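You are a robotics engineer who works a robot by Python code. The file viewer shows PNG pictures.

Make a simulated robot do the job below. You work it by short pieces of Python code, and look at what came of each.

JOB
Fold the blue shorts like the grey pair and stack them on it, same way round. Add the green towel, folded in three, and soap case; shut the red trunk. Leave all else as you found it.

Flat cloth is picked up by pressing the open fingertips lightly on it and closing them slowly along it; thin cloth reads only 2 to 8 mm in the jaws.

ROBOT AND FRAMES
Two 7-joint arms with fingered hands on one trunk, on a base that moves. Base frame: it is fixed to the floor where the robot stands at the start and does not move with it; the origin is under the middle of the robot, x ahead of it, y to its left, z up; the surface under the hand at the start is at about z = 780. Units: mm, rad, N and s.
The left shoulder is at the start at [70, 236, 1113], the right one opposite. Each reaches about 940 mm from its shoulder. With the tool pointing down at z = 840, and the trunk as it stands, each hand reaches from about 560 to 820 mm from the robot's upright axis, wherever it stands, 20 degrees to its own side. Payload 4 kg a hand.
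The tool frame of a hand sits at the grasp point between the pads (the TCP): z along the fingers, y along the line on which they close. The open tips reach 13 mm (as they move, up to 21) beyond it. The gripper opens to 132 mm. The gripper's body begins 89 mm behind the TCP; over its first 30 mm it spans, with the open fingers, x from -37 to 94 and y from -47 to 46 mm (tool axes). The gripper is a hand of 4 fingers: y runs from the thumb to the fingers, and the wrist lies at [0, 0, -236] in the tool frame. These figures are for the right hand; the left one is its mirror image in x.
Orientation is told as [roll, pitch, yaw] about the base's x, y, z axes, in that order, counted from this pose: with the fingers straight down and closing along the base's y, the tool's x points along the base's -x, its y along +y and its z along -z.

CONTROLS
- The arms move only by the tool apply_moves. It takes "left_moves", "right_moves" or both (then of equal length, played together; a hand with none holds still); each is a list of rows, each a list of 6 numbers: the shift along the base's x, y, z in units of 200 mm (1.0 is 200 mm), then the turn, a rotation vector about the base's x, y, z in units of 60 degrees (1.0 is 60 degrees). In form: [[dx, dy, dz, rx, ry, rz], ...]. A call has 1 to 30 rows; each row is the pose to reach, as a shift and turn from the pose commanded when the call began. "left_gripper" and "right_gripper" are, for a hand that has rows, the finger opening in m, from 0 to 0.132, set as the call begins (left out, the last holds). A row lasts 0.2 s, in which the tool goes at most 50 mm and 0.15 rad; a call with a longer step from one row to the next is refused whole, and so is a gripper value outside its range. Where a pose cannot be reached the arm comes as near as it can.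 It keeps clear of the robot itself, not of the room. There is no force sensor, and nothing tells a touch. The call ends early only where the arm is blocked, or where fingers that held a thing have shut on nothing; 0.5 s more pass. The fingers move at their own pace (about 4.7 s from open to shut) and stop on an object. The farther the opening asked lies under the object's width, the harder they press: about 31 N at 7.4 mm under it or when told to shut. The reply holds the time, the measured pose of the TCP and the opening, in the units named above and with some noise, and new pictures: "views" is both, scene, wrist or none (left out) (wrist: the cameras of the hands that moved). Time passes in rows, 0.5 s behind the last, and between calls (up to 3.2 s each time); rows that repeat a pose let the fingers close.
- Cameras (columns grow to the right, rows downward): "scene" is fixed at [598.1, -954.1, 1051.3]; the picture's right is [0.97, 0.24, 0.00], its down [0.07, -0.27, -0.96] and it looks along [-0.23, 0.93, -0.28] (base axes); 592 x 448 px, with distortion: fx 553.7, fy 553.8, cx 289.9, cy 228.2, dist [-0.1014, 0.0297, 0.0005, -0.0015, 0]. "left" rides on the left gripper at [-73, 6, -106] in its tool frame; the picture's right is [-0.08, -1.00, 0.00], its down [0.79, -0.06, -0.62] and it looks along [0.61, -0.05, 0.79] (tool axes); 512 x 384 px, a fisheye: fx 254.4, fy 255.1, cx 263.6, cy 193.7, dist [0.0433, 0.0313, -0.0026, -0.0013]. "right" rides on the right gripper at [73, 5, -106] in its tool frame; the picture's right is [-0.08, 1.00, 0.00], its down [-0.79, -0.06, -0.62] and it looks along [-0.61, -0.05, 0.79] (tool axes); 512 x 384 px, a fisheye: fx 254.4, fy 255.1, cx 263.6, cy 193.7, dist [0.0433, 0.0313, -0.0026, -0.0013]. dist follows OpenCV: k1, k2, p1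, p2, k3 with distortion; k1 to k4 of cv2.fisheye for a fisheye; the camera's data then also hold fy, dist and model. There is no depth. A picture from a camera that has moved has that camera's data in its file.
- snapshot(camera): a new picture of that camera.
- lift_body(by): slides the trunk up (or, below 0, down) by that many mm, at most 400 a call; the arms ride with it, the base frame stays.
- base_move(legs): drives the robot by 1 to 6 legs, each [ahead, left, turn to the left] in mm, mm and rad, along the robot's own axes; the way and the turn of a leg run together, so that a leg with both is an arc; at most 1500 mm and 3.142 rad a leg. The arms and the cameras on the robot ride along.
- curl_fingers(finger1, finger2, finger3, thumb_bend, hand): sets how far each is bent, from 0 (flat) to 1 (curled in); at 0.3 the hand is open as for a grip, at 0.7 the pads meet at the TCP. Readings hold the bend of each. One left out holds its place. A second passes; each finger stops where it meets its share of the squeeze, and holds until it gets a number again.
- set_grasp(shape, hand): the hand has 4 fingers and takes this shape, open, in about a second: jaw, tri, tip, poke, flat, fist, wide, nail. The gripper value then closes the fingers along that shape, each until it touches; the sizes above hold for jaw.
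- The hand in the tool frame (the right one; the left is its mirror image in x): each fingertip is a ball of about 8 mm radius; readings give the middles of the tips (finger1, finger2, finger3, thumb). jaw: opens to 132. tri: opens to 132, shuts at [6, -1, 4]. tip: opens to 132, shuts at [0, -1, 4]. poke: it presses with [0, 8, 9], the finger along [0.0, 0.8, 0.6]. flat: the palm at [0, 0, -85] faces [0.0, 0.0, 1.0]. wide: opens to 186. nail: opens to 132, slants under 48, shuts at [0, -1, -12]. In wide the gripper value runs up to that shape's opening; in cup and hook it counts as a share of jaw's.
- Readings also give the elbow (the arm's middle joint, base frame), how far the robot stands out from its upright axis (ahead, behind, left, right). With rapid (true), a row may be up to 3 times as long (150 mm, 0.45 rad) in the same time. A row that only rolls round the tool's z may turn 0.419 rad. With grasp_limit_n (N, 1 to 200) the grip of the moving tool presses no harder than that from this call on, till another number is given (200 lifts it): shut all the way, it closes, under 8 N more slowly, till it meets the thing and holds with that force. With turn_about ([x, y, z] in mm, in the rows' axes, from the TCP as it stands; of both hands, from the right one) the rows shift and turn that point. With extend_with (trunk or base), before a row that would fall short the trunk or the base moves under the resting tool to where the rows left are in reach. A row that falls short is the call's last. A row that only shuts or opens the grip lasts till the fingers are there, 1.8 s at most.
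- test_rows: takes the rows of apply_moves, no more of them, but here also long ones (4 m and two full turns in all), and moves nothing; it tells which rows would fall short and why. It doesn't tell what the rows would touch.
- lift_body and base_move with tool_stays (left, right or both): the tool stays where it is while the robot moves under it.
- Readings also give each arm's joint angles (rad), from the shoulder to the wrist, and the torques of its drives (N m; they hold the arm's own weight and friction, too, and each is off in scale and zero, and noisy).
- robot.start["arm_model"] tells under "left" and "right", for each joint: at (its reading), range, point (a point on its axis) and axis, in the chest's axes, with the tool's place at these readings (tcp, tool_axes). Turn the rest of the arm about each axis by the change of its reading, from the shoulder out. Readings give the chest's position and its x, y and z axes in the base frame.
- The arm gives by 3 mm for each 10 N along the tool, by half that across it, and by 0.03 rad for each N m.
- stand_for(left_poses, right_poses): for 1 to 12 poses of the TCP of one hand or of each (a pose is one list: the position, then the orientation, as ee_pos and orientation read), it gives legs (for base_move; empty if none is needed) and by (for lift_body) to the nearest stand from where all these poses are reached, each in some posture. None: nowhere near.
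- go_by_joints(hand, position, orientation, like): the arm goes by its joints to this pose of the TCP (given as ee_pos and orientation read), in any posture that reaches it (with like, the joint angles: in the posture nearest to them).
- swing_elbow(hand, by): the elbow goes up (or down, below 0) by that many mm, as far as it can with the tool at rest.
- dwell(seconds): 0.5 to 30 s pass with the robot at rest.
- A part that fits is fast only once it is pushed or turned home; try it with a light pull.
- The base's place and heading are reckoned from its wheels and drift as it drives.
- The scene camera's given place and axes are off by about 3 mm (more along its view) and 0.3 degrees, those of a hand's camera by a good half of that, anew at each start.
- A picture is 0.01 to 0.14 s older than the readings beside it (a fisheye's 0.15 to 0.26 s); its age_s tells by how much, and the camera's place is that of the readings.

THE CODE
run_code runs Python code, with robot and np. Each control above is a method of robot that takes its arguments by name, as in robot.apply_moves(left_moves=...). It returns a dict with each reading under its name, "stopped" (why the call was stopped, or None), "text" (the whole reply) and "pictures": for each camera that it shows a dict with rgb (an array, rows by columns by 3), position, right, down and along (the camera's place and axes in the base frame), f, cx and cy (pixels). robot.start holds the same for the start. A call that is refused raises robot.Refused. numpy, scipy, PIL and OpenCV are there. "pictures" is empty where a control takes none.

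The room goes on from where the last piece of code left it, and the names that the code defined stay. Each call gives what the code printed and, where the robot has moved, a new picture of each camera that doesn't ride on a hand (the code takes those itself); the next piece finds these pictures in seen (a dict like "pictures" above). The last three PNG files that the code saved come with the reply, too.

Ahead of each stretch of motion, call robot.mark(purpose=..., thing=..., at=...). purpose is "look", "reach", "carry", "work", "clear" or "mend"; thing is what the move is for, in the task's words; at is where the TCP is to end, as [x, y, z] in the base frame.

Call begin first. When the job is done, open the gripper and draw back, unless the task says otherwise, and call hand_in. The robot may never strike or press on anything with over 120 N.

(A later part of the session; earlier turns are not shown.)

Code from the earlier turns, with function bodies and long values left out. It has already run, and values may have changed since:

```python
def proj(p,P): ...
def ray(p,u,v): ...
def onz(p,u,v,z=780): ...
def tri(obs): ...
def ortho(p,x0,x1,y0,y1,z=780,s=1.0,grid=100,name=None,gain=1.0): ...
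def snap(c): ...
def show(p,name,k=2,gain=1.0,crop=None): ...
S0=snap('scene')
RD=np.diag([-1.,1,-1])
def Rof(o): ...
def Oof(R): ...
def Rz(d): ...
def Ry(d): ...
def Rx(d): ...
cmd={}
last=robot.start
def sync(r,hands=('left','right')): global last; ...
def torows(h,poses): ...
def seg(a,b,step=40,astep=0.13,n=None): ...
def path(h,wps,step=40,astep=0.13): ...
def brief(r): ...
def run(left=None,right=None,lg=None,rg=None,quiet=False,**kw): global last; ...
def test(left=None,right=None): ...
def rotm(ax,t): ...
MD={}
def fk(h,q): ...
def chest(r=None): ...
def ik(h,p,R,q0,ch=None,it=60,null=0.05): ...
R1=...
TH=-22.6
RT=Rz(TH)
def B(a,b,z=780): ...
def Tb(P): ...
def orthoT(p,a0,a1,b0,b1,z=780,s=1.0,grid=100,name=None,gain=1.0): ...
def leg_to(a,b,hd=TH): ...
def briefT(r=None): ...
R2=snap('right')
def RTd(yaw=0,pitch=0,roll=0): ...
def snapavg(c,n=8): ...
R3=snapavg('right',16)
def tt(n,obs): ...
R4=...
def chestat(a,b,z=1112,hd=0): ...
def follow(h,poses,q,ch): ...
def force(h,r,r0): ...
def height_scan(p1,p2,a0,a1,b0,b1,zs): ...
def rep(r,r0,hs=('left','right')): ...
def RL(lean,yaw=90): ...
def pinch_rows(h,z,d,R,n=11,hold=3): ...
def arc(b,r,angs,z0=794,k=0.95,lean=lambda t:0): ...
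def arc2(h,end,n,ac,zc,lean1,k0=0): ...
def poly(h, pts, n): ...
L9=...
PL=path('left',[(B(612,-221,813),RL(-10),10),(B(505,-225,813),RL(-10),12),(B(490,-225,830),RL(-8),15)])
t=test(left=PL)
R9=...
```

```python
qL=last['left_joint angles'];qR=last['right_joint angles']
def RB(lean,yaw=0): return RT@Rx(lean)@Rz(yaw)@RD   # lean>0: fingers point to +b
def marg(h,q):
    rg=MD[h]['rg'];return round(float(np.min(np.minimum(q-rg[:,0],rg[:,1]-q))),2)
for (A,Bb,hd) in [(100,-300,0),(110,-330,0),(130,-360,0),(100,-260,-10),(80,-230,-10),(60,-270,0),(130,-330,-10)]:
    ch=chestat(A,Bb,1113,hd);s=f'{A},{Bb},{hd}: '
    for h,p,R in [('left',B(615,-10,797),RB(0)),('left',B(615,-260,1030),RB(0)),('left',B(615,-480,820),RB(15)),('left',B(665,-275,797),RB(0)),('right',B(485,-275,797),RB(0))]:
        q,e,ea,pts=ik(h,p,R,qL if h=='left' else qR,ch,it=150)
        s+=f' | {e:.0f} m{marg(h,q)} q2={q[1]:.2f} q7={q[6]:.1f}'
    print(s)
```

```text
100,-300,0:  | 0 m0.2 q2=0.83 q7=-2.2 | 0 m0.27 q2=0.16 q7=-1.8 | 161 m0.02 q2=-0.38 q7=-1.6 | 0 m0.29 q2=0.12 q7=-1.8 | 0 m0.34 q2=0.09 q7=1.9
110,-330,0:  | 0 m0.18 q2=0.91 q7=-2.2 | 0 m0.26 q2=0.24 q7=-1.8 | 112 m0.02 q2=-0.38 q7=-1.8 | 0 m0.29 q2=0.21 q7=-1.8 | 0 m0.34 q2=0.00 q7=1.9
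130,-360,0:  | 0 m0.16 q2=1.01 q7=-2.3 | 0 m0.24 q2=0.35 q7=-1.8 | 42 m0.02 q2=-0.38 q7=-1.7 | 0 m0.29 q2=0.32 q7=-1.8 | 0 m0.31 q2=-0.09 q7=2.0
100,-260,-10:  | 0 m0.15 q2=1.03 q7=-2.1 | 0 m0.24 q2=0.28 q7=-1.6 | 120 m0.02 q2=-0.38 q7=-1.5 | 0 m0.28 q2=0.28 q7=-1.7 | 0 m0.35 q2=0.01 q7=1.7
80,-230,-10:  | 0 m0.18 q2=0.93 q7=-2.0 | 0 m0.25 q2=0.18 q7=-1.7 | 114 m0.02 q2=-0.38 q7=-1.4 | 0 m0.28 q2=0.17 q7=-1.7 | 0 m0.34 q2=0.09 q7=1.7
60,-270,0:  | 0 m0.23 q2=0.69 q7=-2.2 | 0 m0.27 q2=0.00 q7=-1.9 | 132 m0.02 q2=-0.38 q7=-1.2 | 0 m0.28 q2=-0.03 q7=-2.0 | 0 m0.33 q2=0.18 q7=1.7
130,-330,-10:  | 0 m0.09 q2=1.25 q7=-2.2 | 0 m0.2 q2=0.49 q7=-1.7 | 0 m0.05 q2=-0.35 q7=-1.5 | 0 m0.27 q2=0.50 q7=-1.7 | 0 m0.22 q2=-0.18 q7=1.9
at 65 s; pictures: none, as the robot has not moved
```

```python
def pre(p,R,stand):
    # pose now that rides to (p,R) when the base goes to stand
    x,y,h=last['robot x, y, heading'];M=Rz(np.degrees(h))@(RT@Rz(stand[2])).T
    return (M@(np.array(p)-B(stand[0],stand[1],0))+[x,y,0],M@R)
def equal(PL,PR):
    n=max(len(PL),len(PR));return PL+[PL[-1]]*(n-len(PL)),PR+[PR[-1]]*(n-len(PR))
st=(140,-335,-13)
ch=chestat(st[0],st[1],1113,st[2])
for h,p,R in [('left',B(615,-10,797),RB(0)),('left',B(615,-10,880),RB(0)),('left',B(615,-260,1030),RB(0)),('left',B(615,-485,820),RB(20)),('left',B(665,-275,797),RB(0)),('right',B(485,-275,797),RB(0)),('right',B(470,-720,960),RB(0,60))]:
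    q,e,ea,pts=ik(h,p,R,qL if h=='left' else qR,ch,it=150);print(h,round(e),marg(h,q),np.round(q,2))
a=pre(B(615,-15,880),RB(0),st);b=pre(B(470,-720,960),RB(0,60),st)
PL=seg(cmd['left'],a,n=11);PR=seg(cmd['right'],b,n=11)
t=test(left=PL,right=PR)
if 'every row' in t['text']:
    robot.mark(purpose='reach',thing='blue shorts',at=list(B(615,-15,880)))
    r=run(left=PL,right=PR,lg=56,quiet=True)
    r=robot.base_move(legs=[leg_to(st[0],st[1],TH+st[2])]);sync(r);brief(r);briefT()
    L10=snapavg('left',3);show(L10,'a.png',gain=1.3);orthoT(L10,430,780,-200,100,z=785,s=0.4,grid=50,name='b.png',gain=1.3)
    R10=snapavg('right',3);orthoT(R10,350,950,-850,80,z=785,s=0.9,grid=50,name='c.png',gain=1.4)
```

```text
left 0 0.04 [ 2.23  1.38 -2.32  2.12 -1.43  0.05 -2.22]
left 29 0.02 [ 2.68  1.3  -2.55  2.14 -1.45  0.26 -2.2 ]
left 0 0.18 [ 2.57  0.58 -2.13  2.01 -1.29  0.75 -1.61]
left 0 0.03 [ 1.96 -0.37 -2.21  1.19 -1.37  0.67 -1.53]
left 0 0.25 [ 1.91  0.6  -2.06  1.9  -1.21  0.18 -1.65]
right 0 0.16 [ 1.91 -0.24 -1.84  1.84 -1.14  0.23  1.86]
right 0 0.08 [ 2.61  0.95 -2.31  2.22 -1.38  0.53 -0.17]
left hand would fall short: row 11 (row 11: joint 3, 5 at its end (1 is at the shoulder); short by 14.0 mm and 0.052 rad; another posture of the arm reaches the last pose; with extend_with the robot looks for a place from which the rows are in reach)
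left fingertips at the last pose, as now bent (base frame): [[460.0, -39.0, 875.0], [438.0, -34.0, 875.0], [415.0, -31.0, 875.0], [424.0, -121.0, 876.0]]
right fingertips at the last pose, as now bent (base frame): [[128.0, -740.0, 955.0], [143.0, -722.0, 955.0], [157.0, -704.0, 955.0], [211.0, -778.0, 956.0]]
at 65 s; pictures: scene
```

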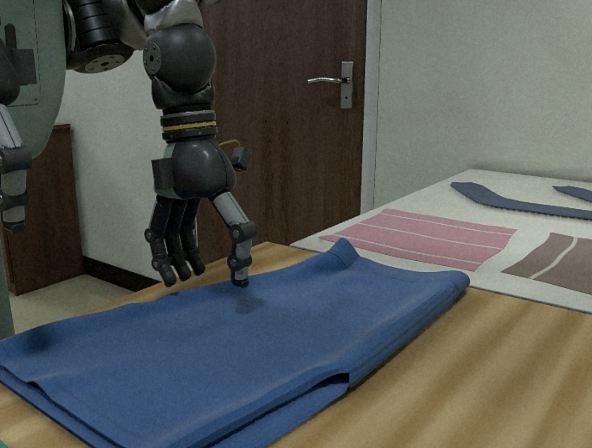

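```python
import itertools,time
poses=[('left',B(615,-10,797),RB(0)),('left',B(615,-10,870),RB(0)),('left',B(615,-485,820),RB(15)),('right',B(485,-275,797),RB(0))]
res=[];t0=time.time()
for A,Bb,hd,z in itertools.product((110,150),(-290,-330,-370),(-12,0),(1113,1200,1280)):
    ch=chestat(A,Bb,z,hd);ms=[]
    for h,p,R in poses:
        q,e,ea,pts=ik(h,p,R,qL if h=='left' else qR,ch,it=60);ms.append(marg(h,q) if e<2 else -round(e/100,2))
    res.append((min(ms),A,Bb,hd,z,ms))
res.sort(reverse=True)
for x in res[:10]: print(x)
print(time.time()-t0)
```

```text
(0.08, 150, -370, -12, 1280, [0.4, 0.2, 0.18, 0.08])
(0.08, 110, -370, -12, 1280, [0.4, 0.22, 0.16, 0.08])
(0.06, 150, -330, -12, 1280, [0.39, 0.21, 0.06, 0.17])
(0.06, 150, -330, -12, 1200, [0.19, 0.06, 0.09, 0.16])
(0.06, 110, -330, -12, 1200, [0.21, 0.09, 0.06, 0.17])
(0.06, 110, -370, -12, 1200, [0.2, 0.06, 0.19, 0.08])
(0.03, 110, -330, -12, 1113, [0.08, 0.03, 0.07, 0.19])
(0.02, 150, -370, -12, 1200, [0.18, 0.02, 0.2, 0.07])
(0.02, 110, -330, -12, 1280, [0.39, 0.23, 0.02, 0.17])
(np.float64(-0.11), 150, -330, -12, 1113, [0.05, np.float64(-0.11), 0.1, 0.19])
1.658531665802002
at 65 s; pictures: none, as the robot has not moved
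```

```python
st=(140,-350,-12)
robot.mark(purpose='reach',thing='blue shorts',at=list(B(615,-15,870)))
r=robot.lift_body(by=160);sync(r)
r=robot.base_move(legs=[leg_to(st[0],st[1],TH+st[2])]);sync(r);brief(r);briefT()
PL=seg(cmd['left'],(B(615,-15,870),RB(0)),n=12);PR=seg(cmd['right'],(B(470,-700,1010),RB(0,60)),n=12)
t=test(left=PL,right=PR)
if 'every row' in t['text']:
    r=run(left=PL,right=PR,lg=56);briefT()
    L10=snapavg('left',3);show(L10,'a.png',gain=1.3);orthoT(L10,430,780,-200,100,z=785,s=0.4,grid=50,name='b.png',gain=1.3)
    R10=snapavg('right',3);orthoT(R10,350,950,-850,80,z=785,s=0.9,grid=50,name='c.png',gain=1.4)
```

```text
t 69.1 stopped None base [-5.3, -374.3, -0.609] chest z 1274.1
  left [424.2, -551.1, 989.9] [-7.9 -0.3 55.4] w 70.2 q [ 2.02  0.45 -2.    2.16 -1.18  0.08  0.09] elb [ 502. -288. 1405.]
  right [254.8, -688.9, 1094.9] [-0.1 -0.3 55.2] w 70.2 q [ 2.37  0.51 -2.    2.27 -1.11  0.52  0.17] elb [  27. -859. 1494.]
baseT [ 138.9 -347.6] -12.29 L [ 603.4 -345.8  989.9] R [ 500.  -538.1 1094.9]
every row is in reach
left fingertips at the last pose, as now bent (base frame): [[599.0, -220.0, 865.0], [578.0, -210.0, 865.0], [557.0, -201.0, 865.0], [544.0, -291.0, 866.0]]
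right fingertips at the last pose, as now bent (base frame): [[122.0, -805.0, 1005.0], [140.0, -791.0, 1005.0], [158.0, -777.0, 1005.0], [193.0, -861.0, 1006.0]]
t 72.7 stopped None base [-5.4, -374.1, -0.609] chest z 1271.7
  left [561.9, -249.9, 869.7] [ -0.3   0.2 -22.7] w 55.1 q [ 1.86  1.35 -2.2   2.02 -1.22 -0.09 -2.31] elb [ 458.   -4. 1283.]
  right [166.3, -825.2, 1010.0] [-0.1  0.  37.6] w 70.2 q [ 2.34  0.94 -2.33  2.34 -1.21  0.24  0.02] elb [ -88. -930. 1412.]
baseT [ 138.8 -347.4] -12.29 L [614.8 -14.8 869.7] R [ 470.7 -697.9 1010. ]
at 73 s; pictures: scene, a.png, b.png, c.png
```

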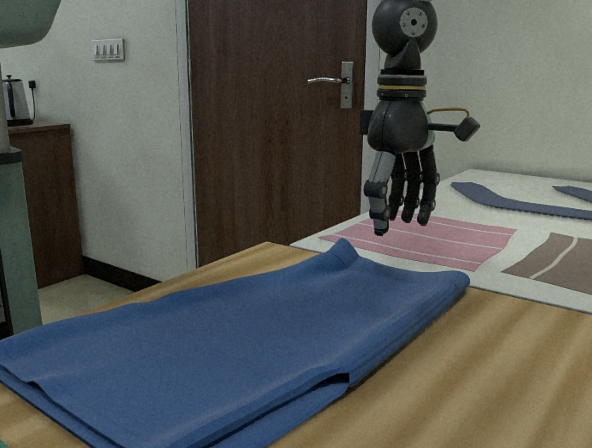

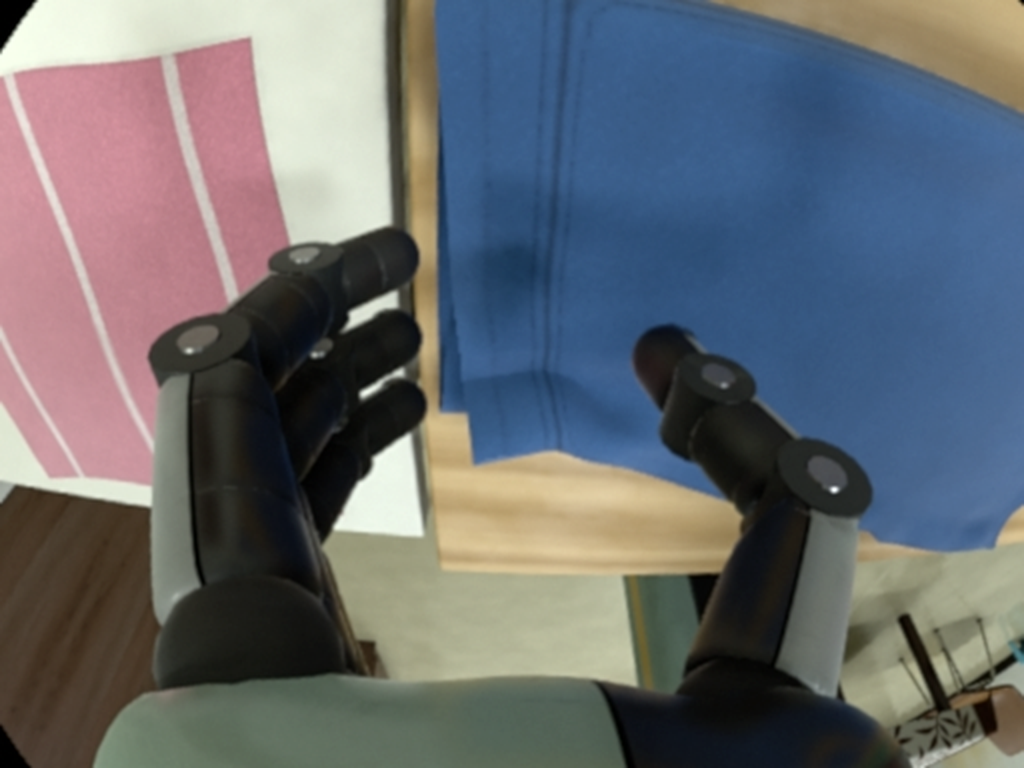

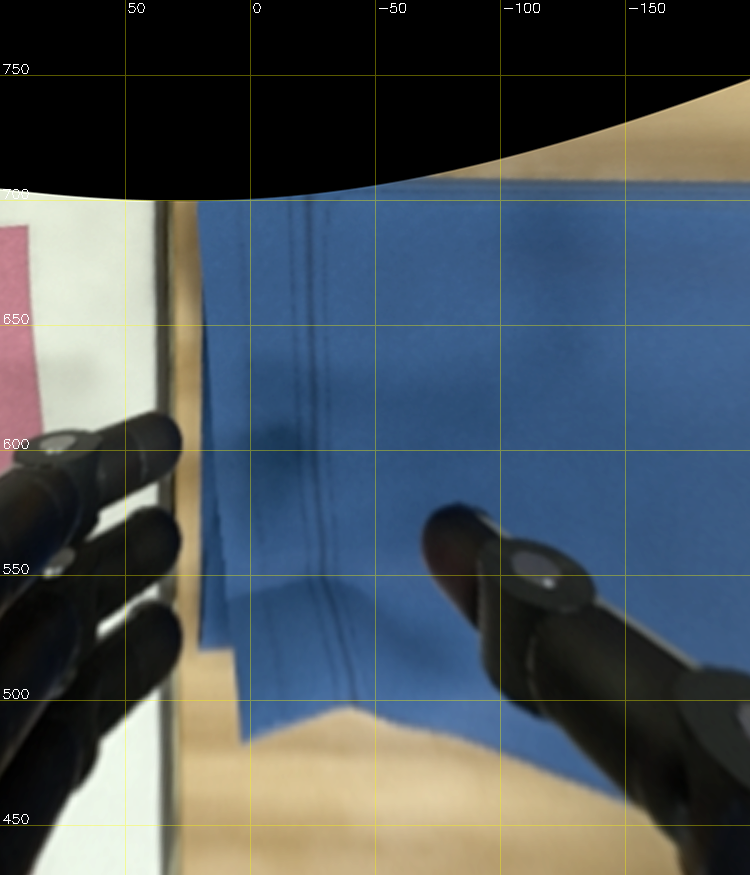

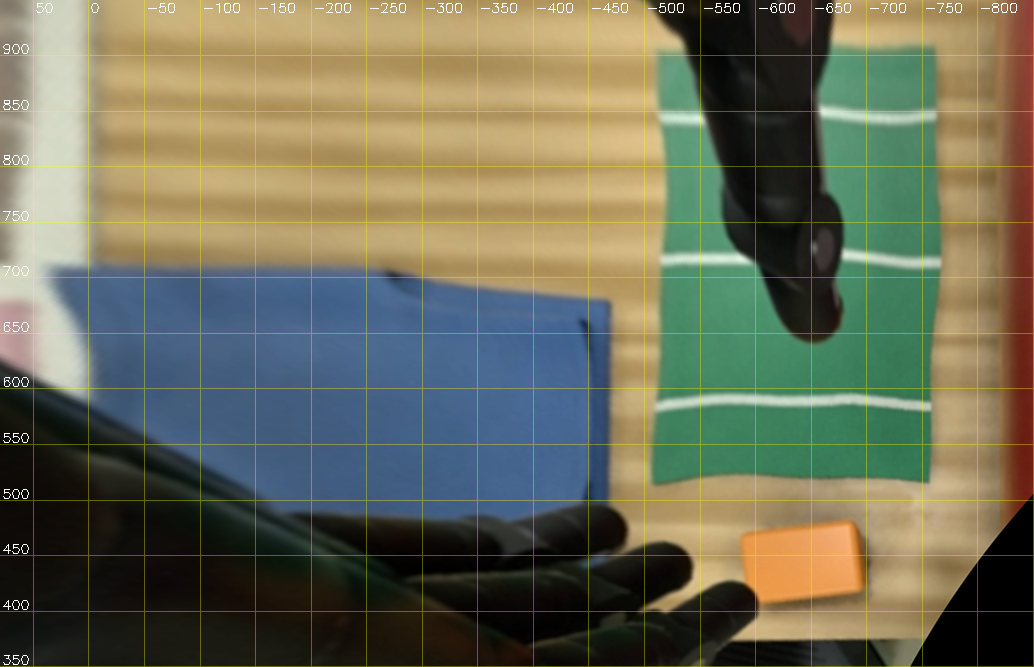

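```python
PL=path('left',[(B(620,-12,808),RB(-4),20)])
r0=run(left=PL,quiet=True)
r=run(left=path('left',[(B(620,-12,794),RB(-4),5)]),quiet=True);rep(r,r0,['left'])
L11=snapavg('left',3);show(L11,'a.png',gain=1.4)
S9=snapavg('scene',4);show(S9,'c.png',k=5,gain=1.6,crop=(300,190,500,330))
```

```text
left [619.6 -11.9 796.7] cmd [620. -12. 794.] F [-0.9  1.1  9.1] w 55.1 tips [[-22.8, 36.5, 4.7], [-0.2, 35.8, 4.5], [23.0, 35.4, 5.4], [-0.4, -37.4, 4.6]]
at 75 s; pictures: scene, a.png, c.png
```

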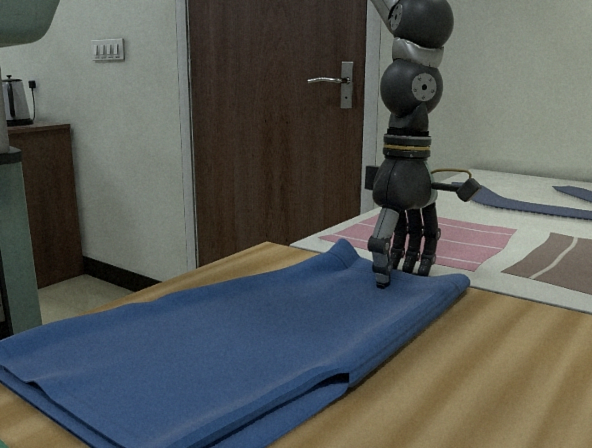

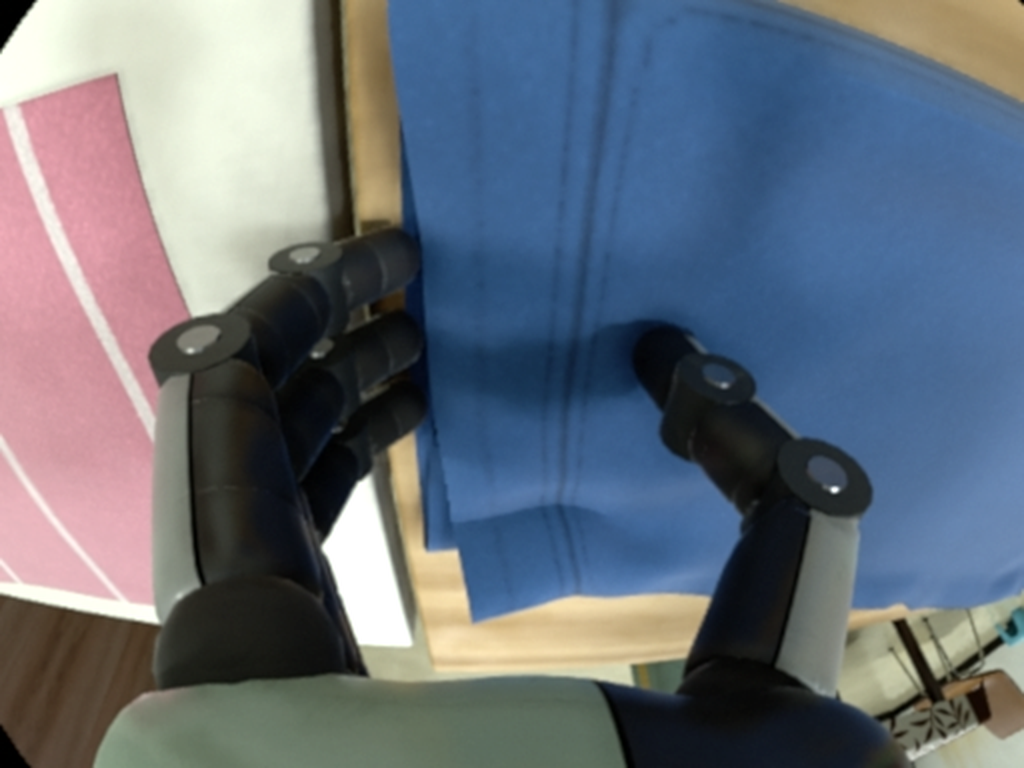

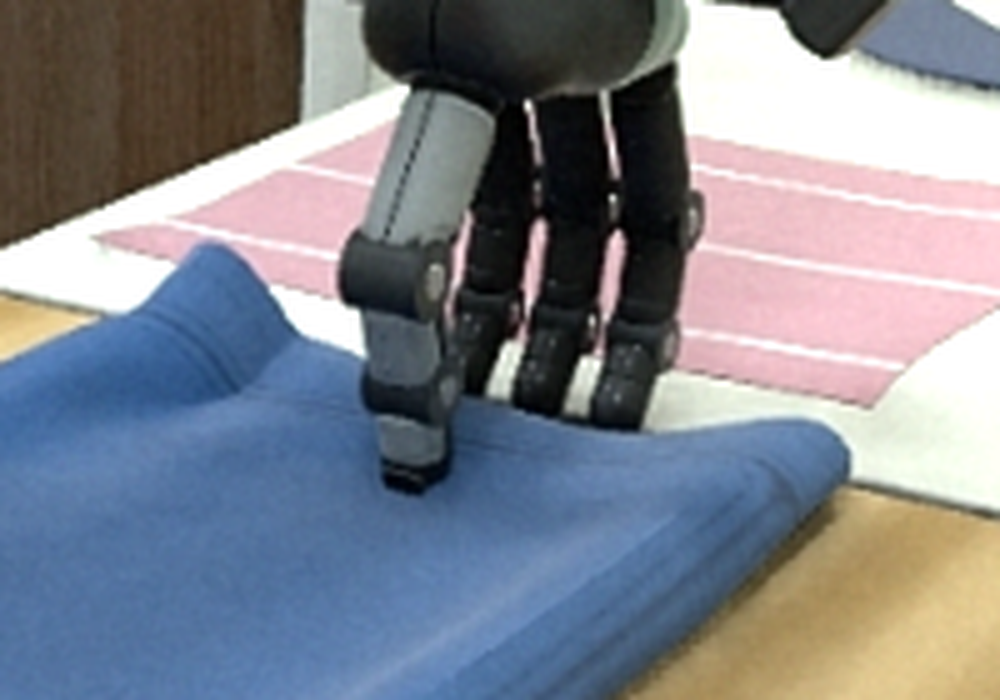

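```python
def wrench(h,r,r0):
    c,C=chest(r);tp,tR,pts,axs=fk(h,r[h+'_joint angles'])
    J=np.hstack([np.cross(axs,tp-pts)/1000,axs])
    dt=np.array(r[h+'_joint torques'])-np.array(r0[h+'_joint torques'])
    w=np.array([1,1,1,1,4,4,4])
    W=np.linalg.lstsq(J*w[:,None],-dt*w,rcond=None)[0]
    return np.round(RT.T@C@W[:3],1),np.round(RT.T@C@W[3:],2),np.round(dt,2)
print(wrench('left',r,r0),r['left_orientation'],Oof(cmd['left'][1]))
rr=robot.snapshot(camera='left');print(rr.keys())
```

```text
(array([-1.7,  1.6,  8.6]), array([-0.31, -0.54, -0.16]), array([-2.84, -0.49, -1.39, -0.34,  0.03,  0.03,  0.19])) [-0.065, 0.003, -0.398] [-0.06981317  0.         -0.39444441]
dict_keys(['stopped', 'text', 'taken', 'pictures'])
at 75 s; pictures: none, as the robot has not moved
```

```python
r=run(left=pinch_rows('left',793,(0,-25),RB(-4),n=7,hold=6),lg=0,quiet=True);rep(r,r0,['left'])
L11=snapavg('left',3);show(L11,'a.png',gain=1.4)
S9=snapavg('scene',4);show(S9,'c.png',k=5,gain=1.6,crop=(300,190,500,330))
```

```text
left [620.1 -36.1 796.1] cmd [620. -37. 793.] F [0.2 2.1 6.5] w 10.0 tips [[-22.4, 6.8, 5.9], [0.4, 10.2, 5.6], [23.3, 10.8, 5.5], [-0.1, -19.6, 3.4]]
at 79 s; pictures: scene, a.png, c.png
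```

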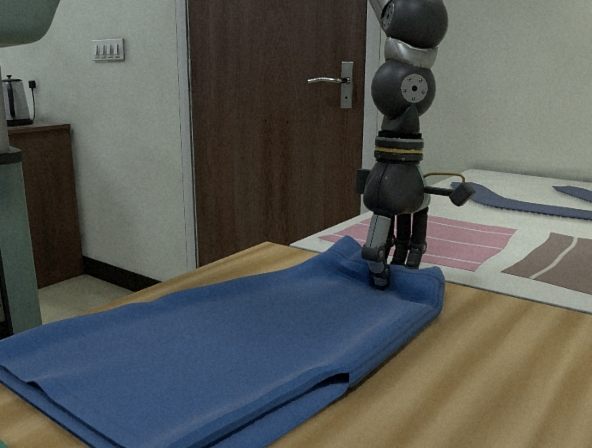

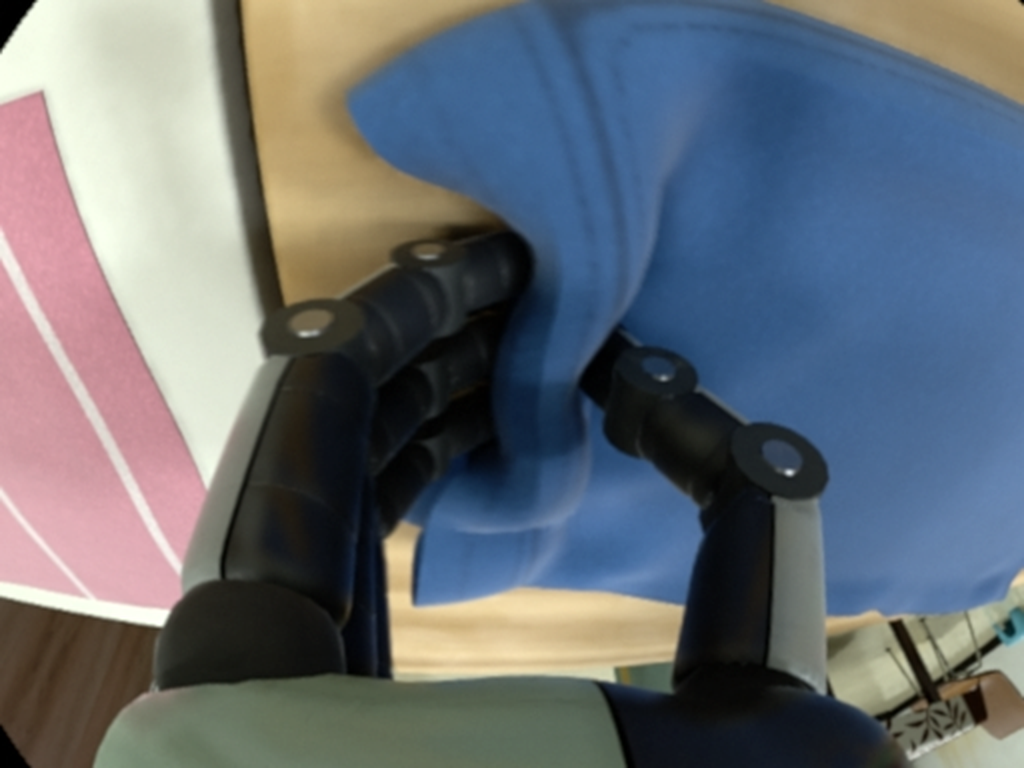

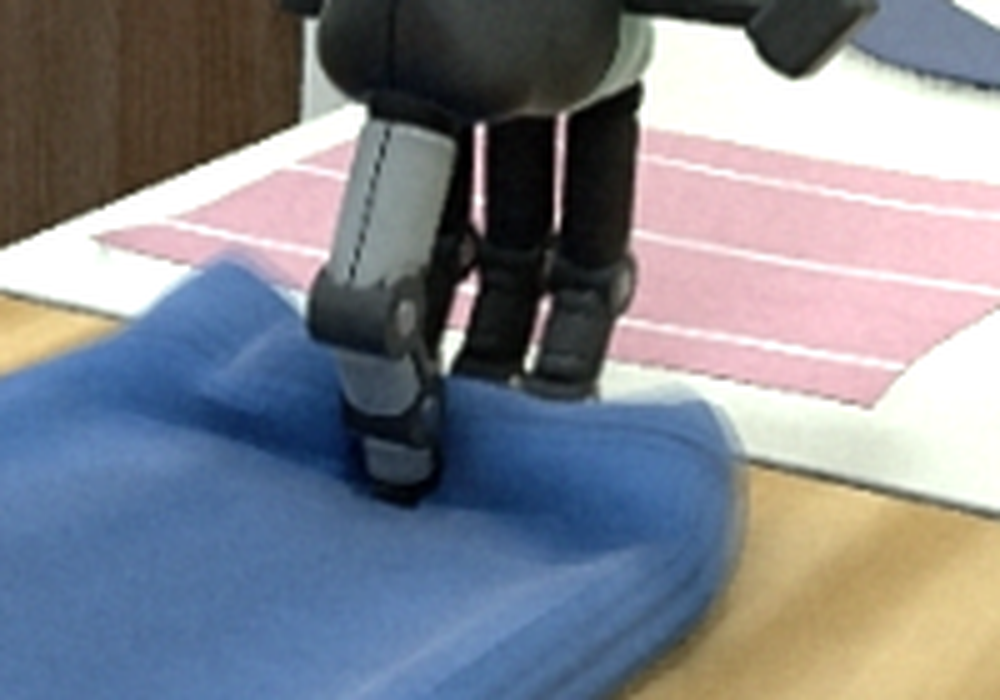

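```python
pts=[(-38,802,-4),(-44,822,-4),(-58,852,-3),(-80,885,-2),(-108,917,-1),(-140,945,0),(-176,967,0),(-215,982,1),(-255,987,2),(-292,980,4),(-328,962,6),(-362,937,8),(-393,908,10),(-420,878,12),(-443,852,14),(-460,832,15)]
PL=[(B(620,b,z),RB(l)) for b,z,l in pts]
t=test(left=PL)
if 'every row' in t['text']:
    robot.mark(purpose='work',thing='blue shorts',at=list(PL[-1][0]))
    r=run(left=PL)
    S9=snapavg('scene',4);show(S9,'c.png',gain=1.5)
    L11=snapavg('left',3);show(L11,'a.png',gain=1.4)
    R10=snapavg('right',3);show(R10,'b.png',gain=1.4)
```

```text
every row is in reach
left fingertips at the last pose, as now bent (base frame): [[415.0, -674.0, 828.0], [399.0, -654.0, 828.0], [374.0, -655.0, 829.0], [390.0, -676.0, 826.0]]
t 83.9 stopped None base [-5.4, -374.1, -0.609] chest z 1274.6
  left [395.0, -663.4, 832.1] [ 15.    0.  -22.7] w 5.1 q [ 1.62 -0.2  -2.16  1.26 -1.27  0.25 -1.49] elb [ 410. -489. 1275.]
  right [165.3, -826.7, 1010.1] [-0.1 -0.1 37.5] w 70.2 q [ 2.34  0.94 -2.32  2.34 -1.21  0.23  0.02] elb [ -88. -930. 1413.]
at 86 s; pictures: scene, c.png, a.png, b.png
```

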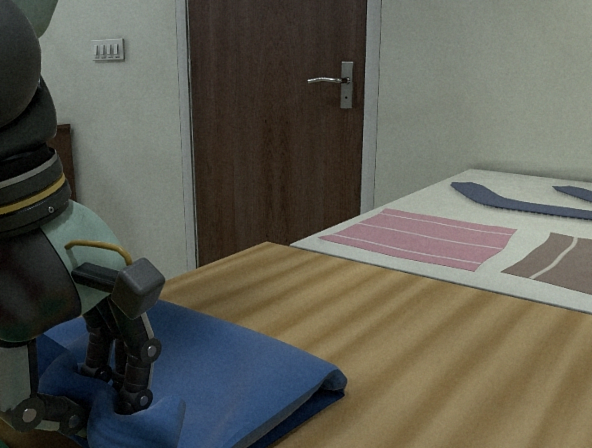

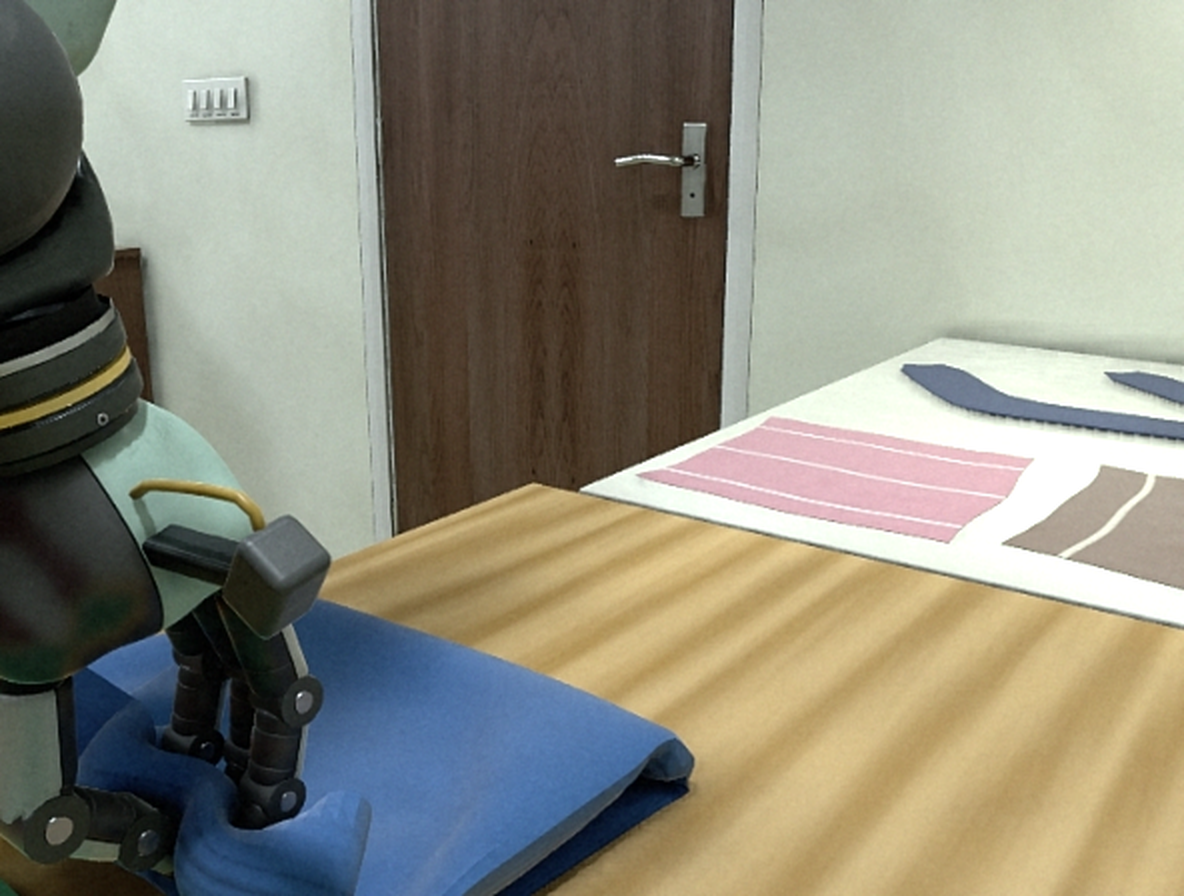

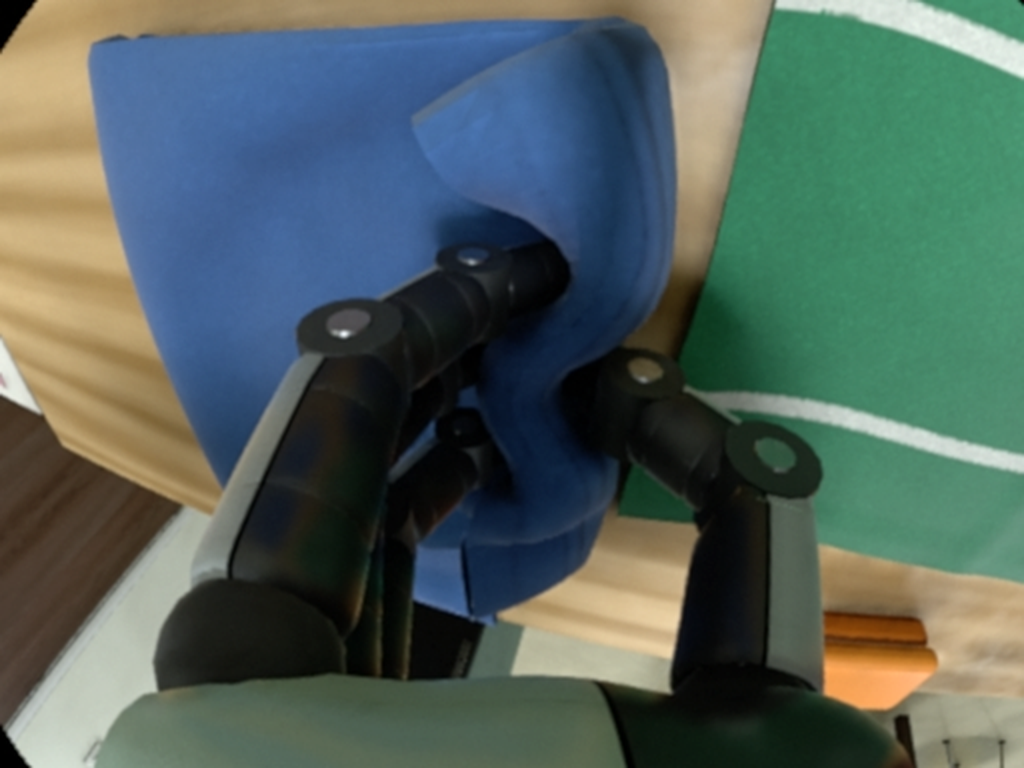

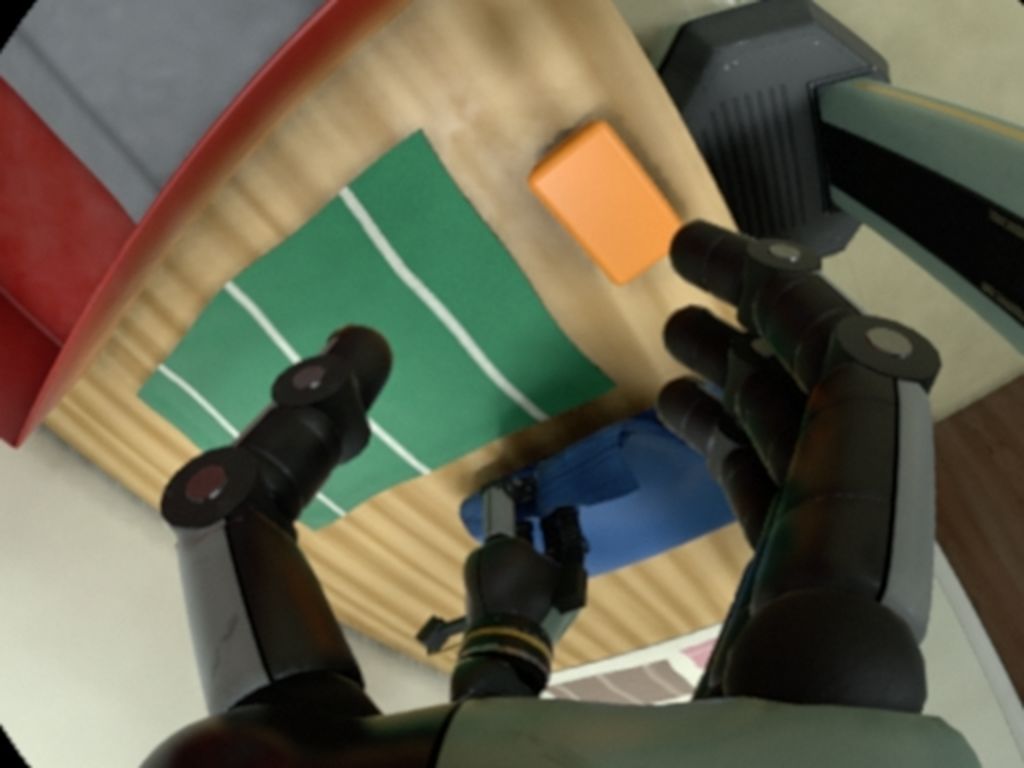

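```python
orthoT(L11,380,780,-600,-180,z=795,s=0.5,grid=50,name='a.png',gain=1.4)
orthoT(S9,380,780,-600,-180,z=795,s=0.5,grid=50,name='b.png',gain=1.4)
orthoT(S0,380,780,-600,-180,z=782,s=0.5,grid=50,name='c.png',gain=1.4)
print(Tb(onz(S9,692/2,765/2,795)),Tb(onz(S9,690/2,788/2,782)),Tb(onz(S9,320/2,600/2,805)))
```

```text
[ 712.4 -291.2  795. ] [ 710.7 -289.3  782. ] [ 468.3 -283.5  805. ]
at 86 s; pictures: a.png, b.png, c.png
```

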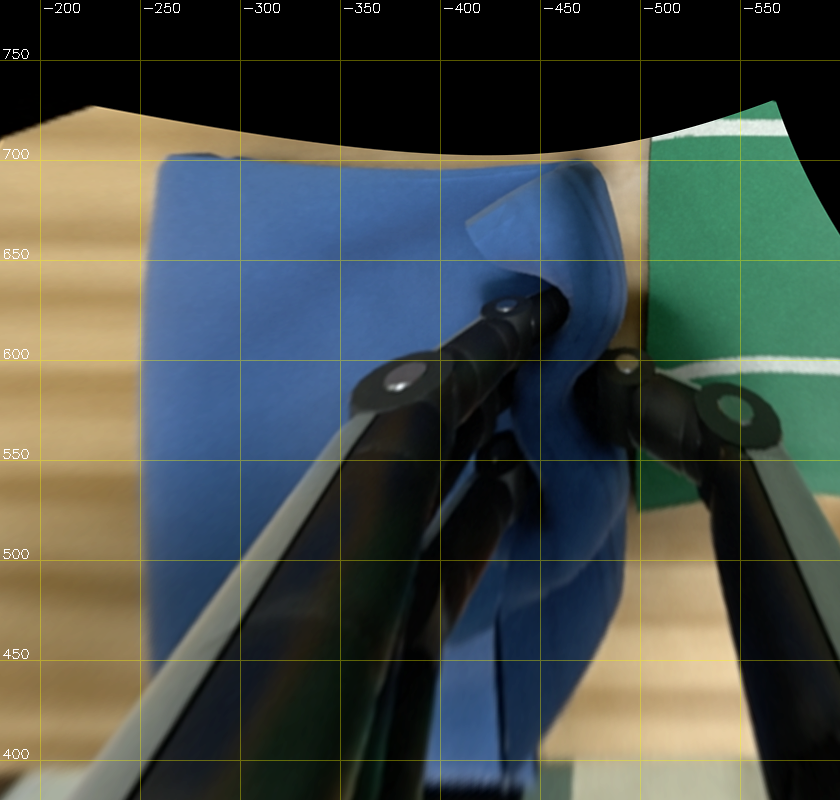

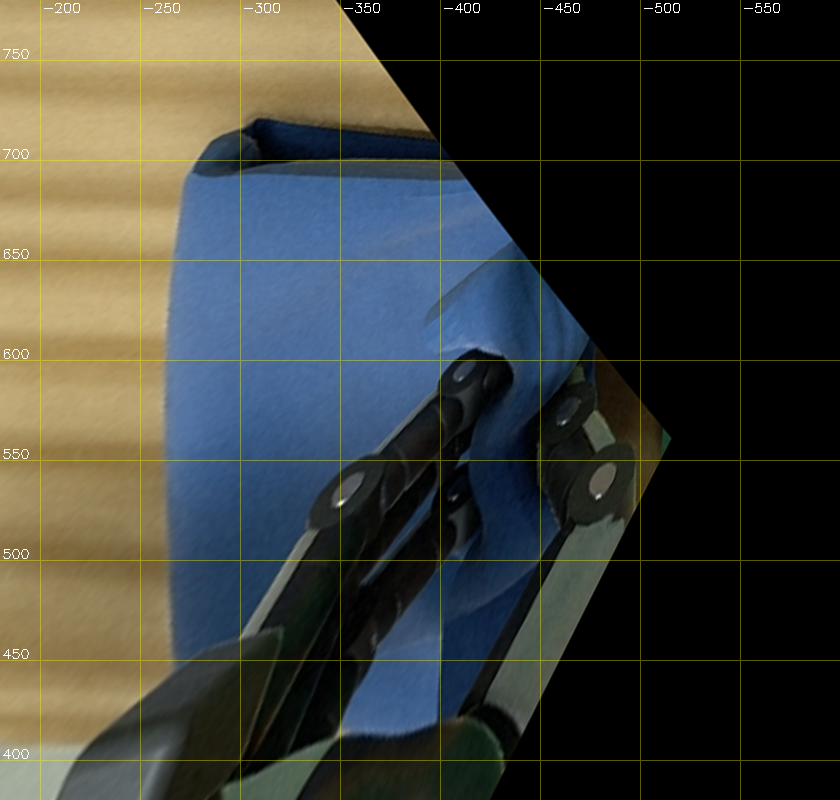

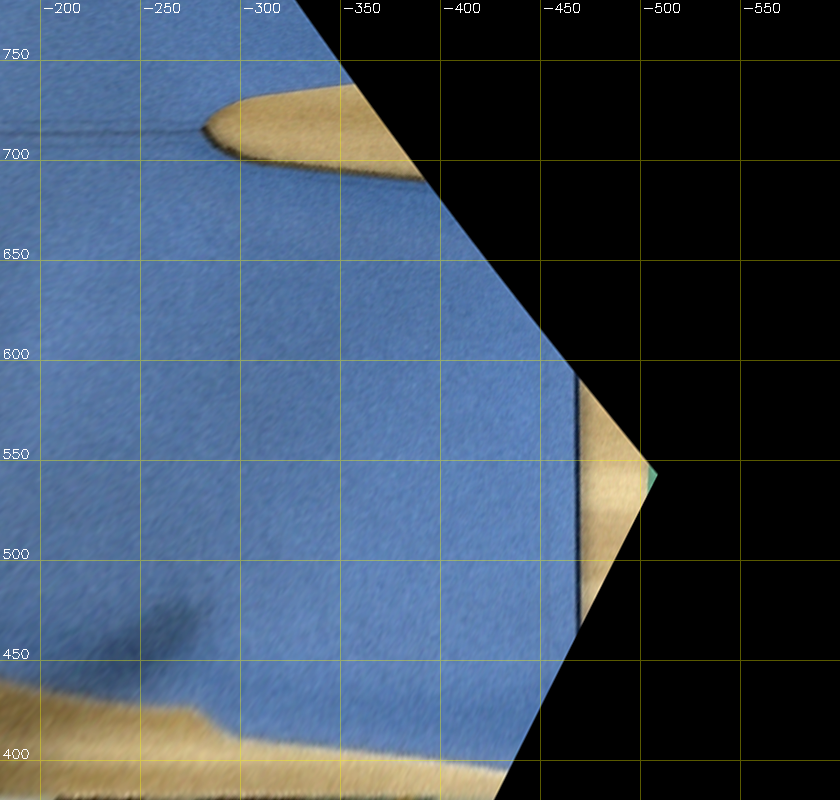

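```python
PL=poly('left',[((620,-466,829),RB(12)),((620,-500,828),RB(5)),((620,-560,828),RB(-3)),((620,-570,880),RB(-8))],[4,4,5,3])
t=test(left=PL)
if 'every row' in t['text']:
    robot.mark(purpose='clear',thing='blue shorts',at=list(PL[-1][0]))
    r=run(left=PL,lg=56)
    L11=snapavg('left',3);show(L11,'a.png',gain=1.4)
    R10=snapavg('right',3);orthoT(R10,350,800,-700,-180,z=792,s=0.6,grid=50,name='b.png',gain=1.4)
    orthoT(L11,350,800,-700,-180,z=792,s=0.6,grid=50,name='c.png',gain=1.4)
```

```text
every row is in reach
left fingertips at the last pose, as now bent (base frame): [[373.0, -777.0, 877.0], [356.0, -757.0, 872.0], [331.0, -758.0, 879.0], [348.0, -777.0, 881.0]]
t 90.8 stopped None base [-5.4, -374.1, -0.609] chest z 1274.6
  left [353.1, -764.8, 879.9] [ -8.   -0.1 -22.7] w 56.4 q [ 1.65 -0.08 -1.97  1.36 -1.04  0.14 -1.46] elb [ 437. -463. 1291.]
  right [165.4, -826.7, 1010.1] [-0.1 -0.1 37.6] w 70.2 q [ 2.34  0.94 -2.32  2.34 -1.21  0.23  0.02] elb [ -88. -930. 1413.]
at 91 s; pictures: scene, a.png, b.png, c.png
```

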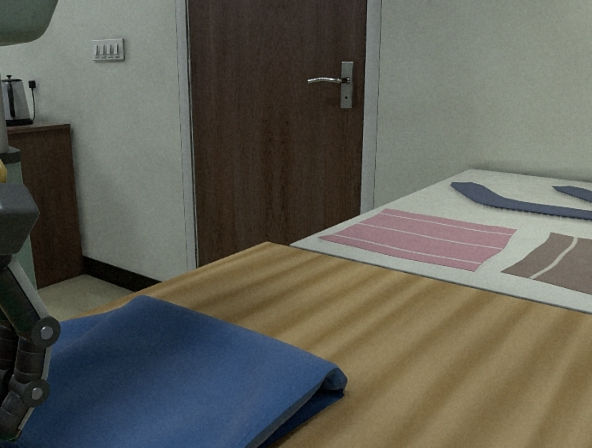

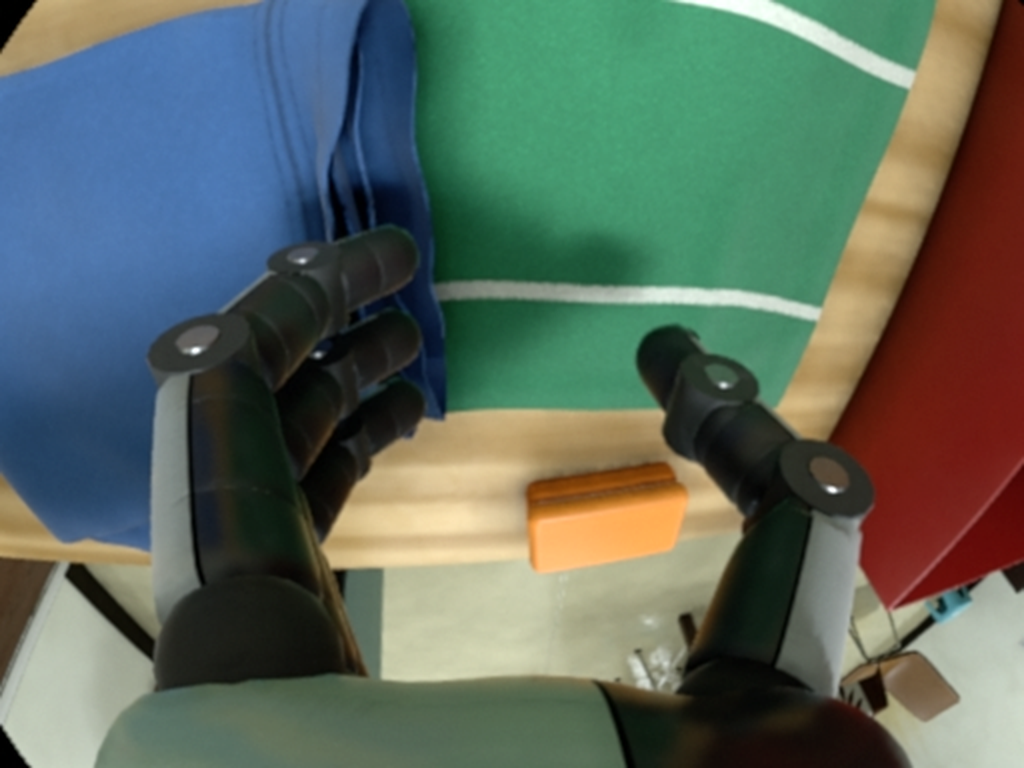

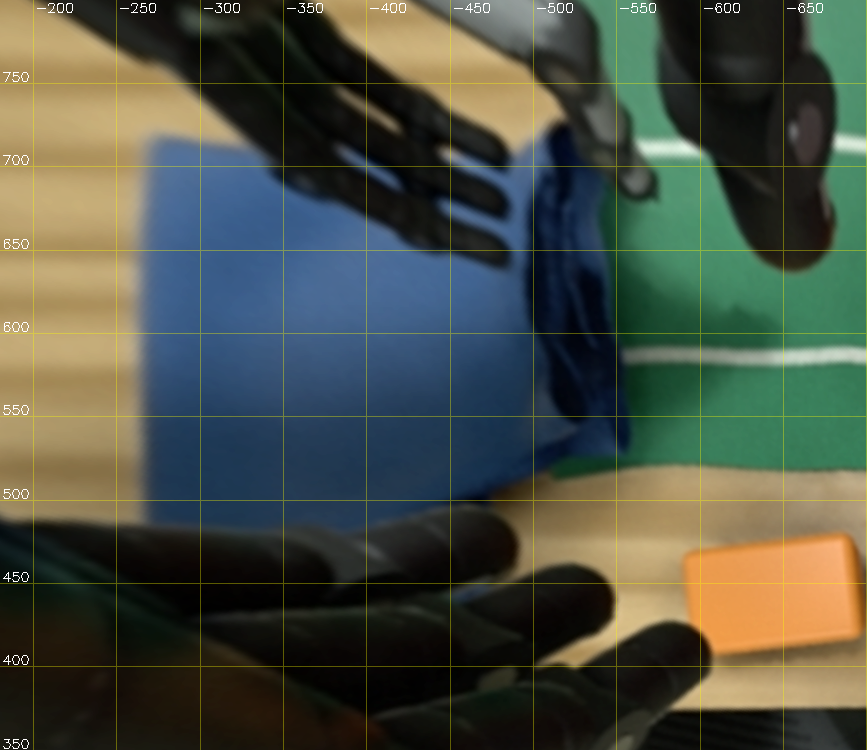

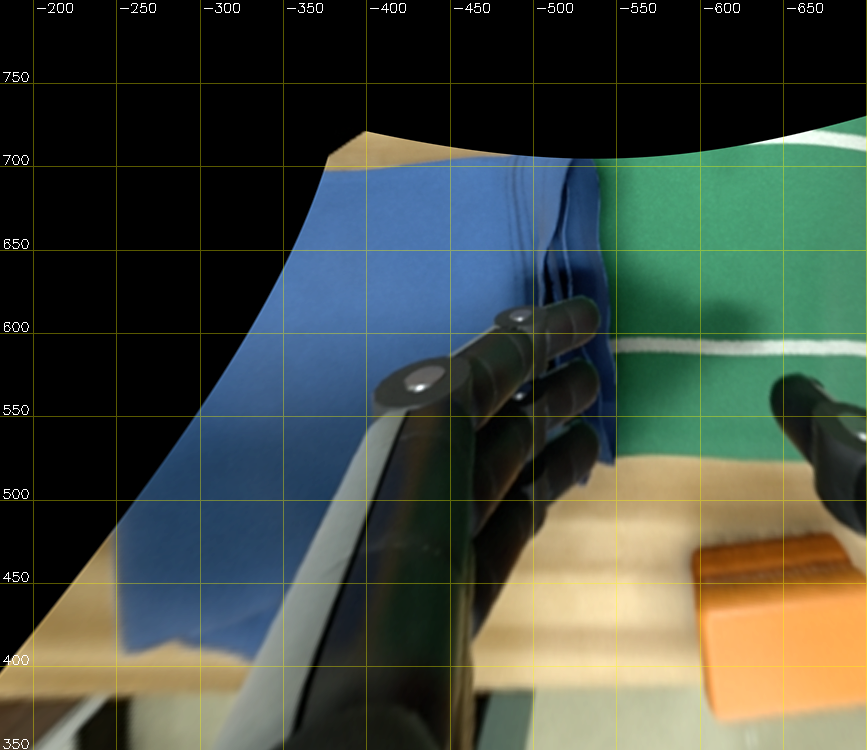

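```python
def plane(p,u,v,axis,val):
    w=RT.T@ray(p,u/2,v/2);o=RT.T@p['position'];return np.round(o+w*(val-o[axis])/w[axis],1)
print('R1 rim far-left @b=-826',plane(R1,702,368,1,-826),'near-left',plane(R1,276,303,1,-826))
print('R1 hinge far @a=920',plane(R1,586,466,0,920),' lid top far',plane(R1,595,674,0,920))
print('R2 lid top pts', [plane(R2,927,664,0,a) for a in (700,800,920)])
print('R2 lid near edge', plane(R2,582,698,0,432),plane(R2,557,292,0,432))
print('R4 rim near-left @a=430',plane(R4,402,500,0,430),'foot',plane(R4,427,374,2,780),'foot right',plane(R4,31,293,2,780))
print('R4 hinge far',plane(R4,122,657,0,920),'lid edge',plane(R4,72,765,0,920))
print('R3 rim',plane(R3,288,42,2,897),plane(R3,424,547,2,897),plane(R3,957,493,2,897),plane(R3,1020,45,2,897),'lid near edge',plane(R3,402,706,0,432), 'far edge',plane(R3,1022,588,0,920))
R10=snapavg('right',3);show(R10,'a.png',gain=1.4)
```

```text
R1 rim far-left @b=-826 [ 924.1 -826.   894.9] near-left [ 427.9 -826.   897.2]
R1 hinge far @a=920 [  920.  -1172.3   904.1]  lid top far [  920.  -1190.5  1261.1]
R2 lid top pts [array([  700. , -1193.9,  1254.7]), array([  800. , -1331.6,  1275.8]), array([  920. , -1496.8,  1301. ])]
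R2 lid near edge [  432.  -1049.9  1223.2] [  432.  -1033.9  1026.1]
R4 rim near-left @a=430 [ 430.  -815.4  898.8] foot [ 432. -818.  780.] foot right [  438.5 -1173.8   780. ]
R4 hinge far [  920.  -1167.    897.5] lid edge [  920.  -1173.6  1050.1]
R3 rim [ 433.7 -817.8  897. ] [  435.8 -1178.5   897. ] [  923.2 -1171.3   897. ] [ 819.4 -813.7  897. ] lid near edge [  432.  -1201.8  1023.8] far edge [  920.  -1170.4  1006.1]
at 91 s; pictures: a.png
```

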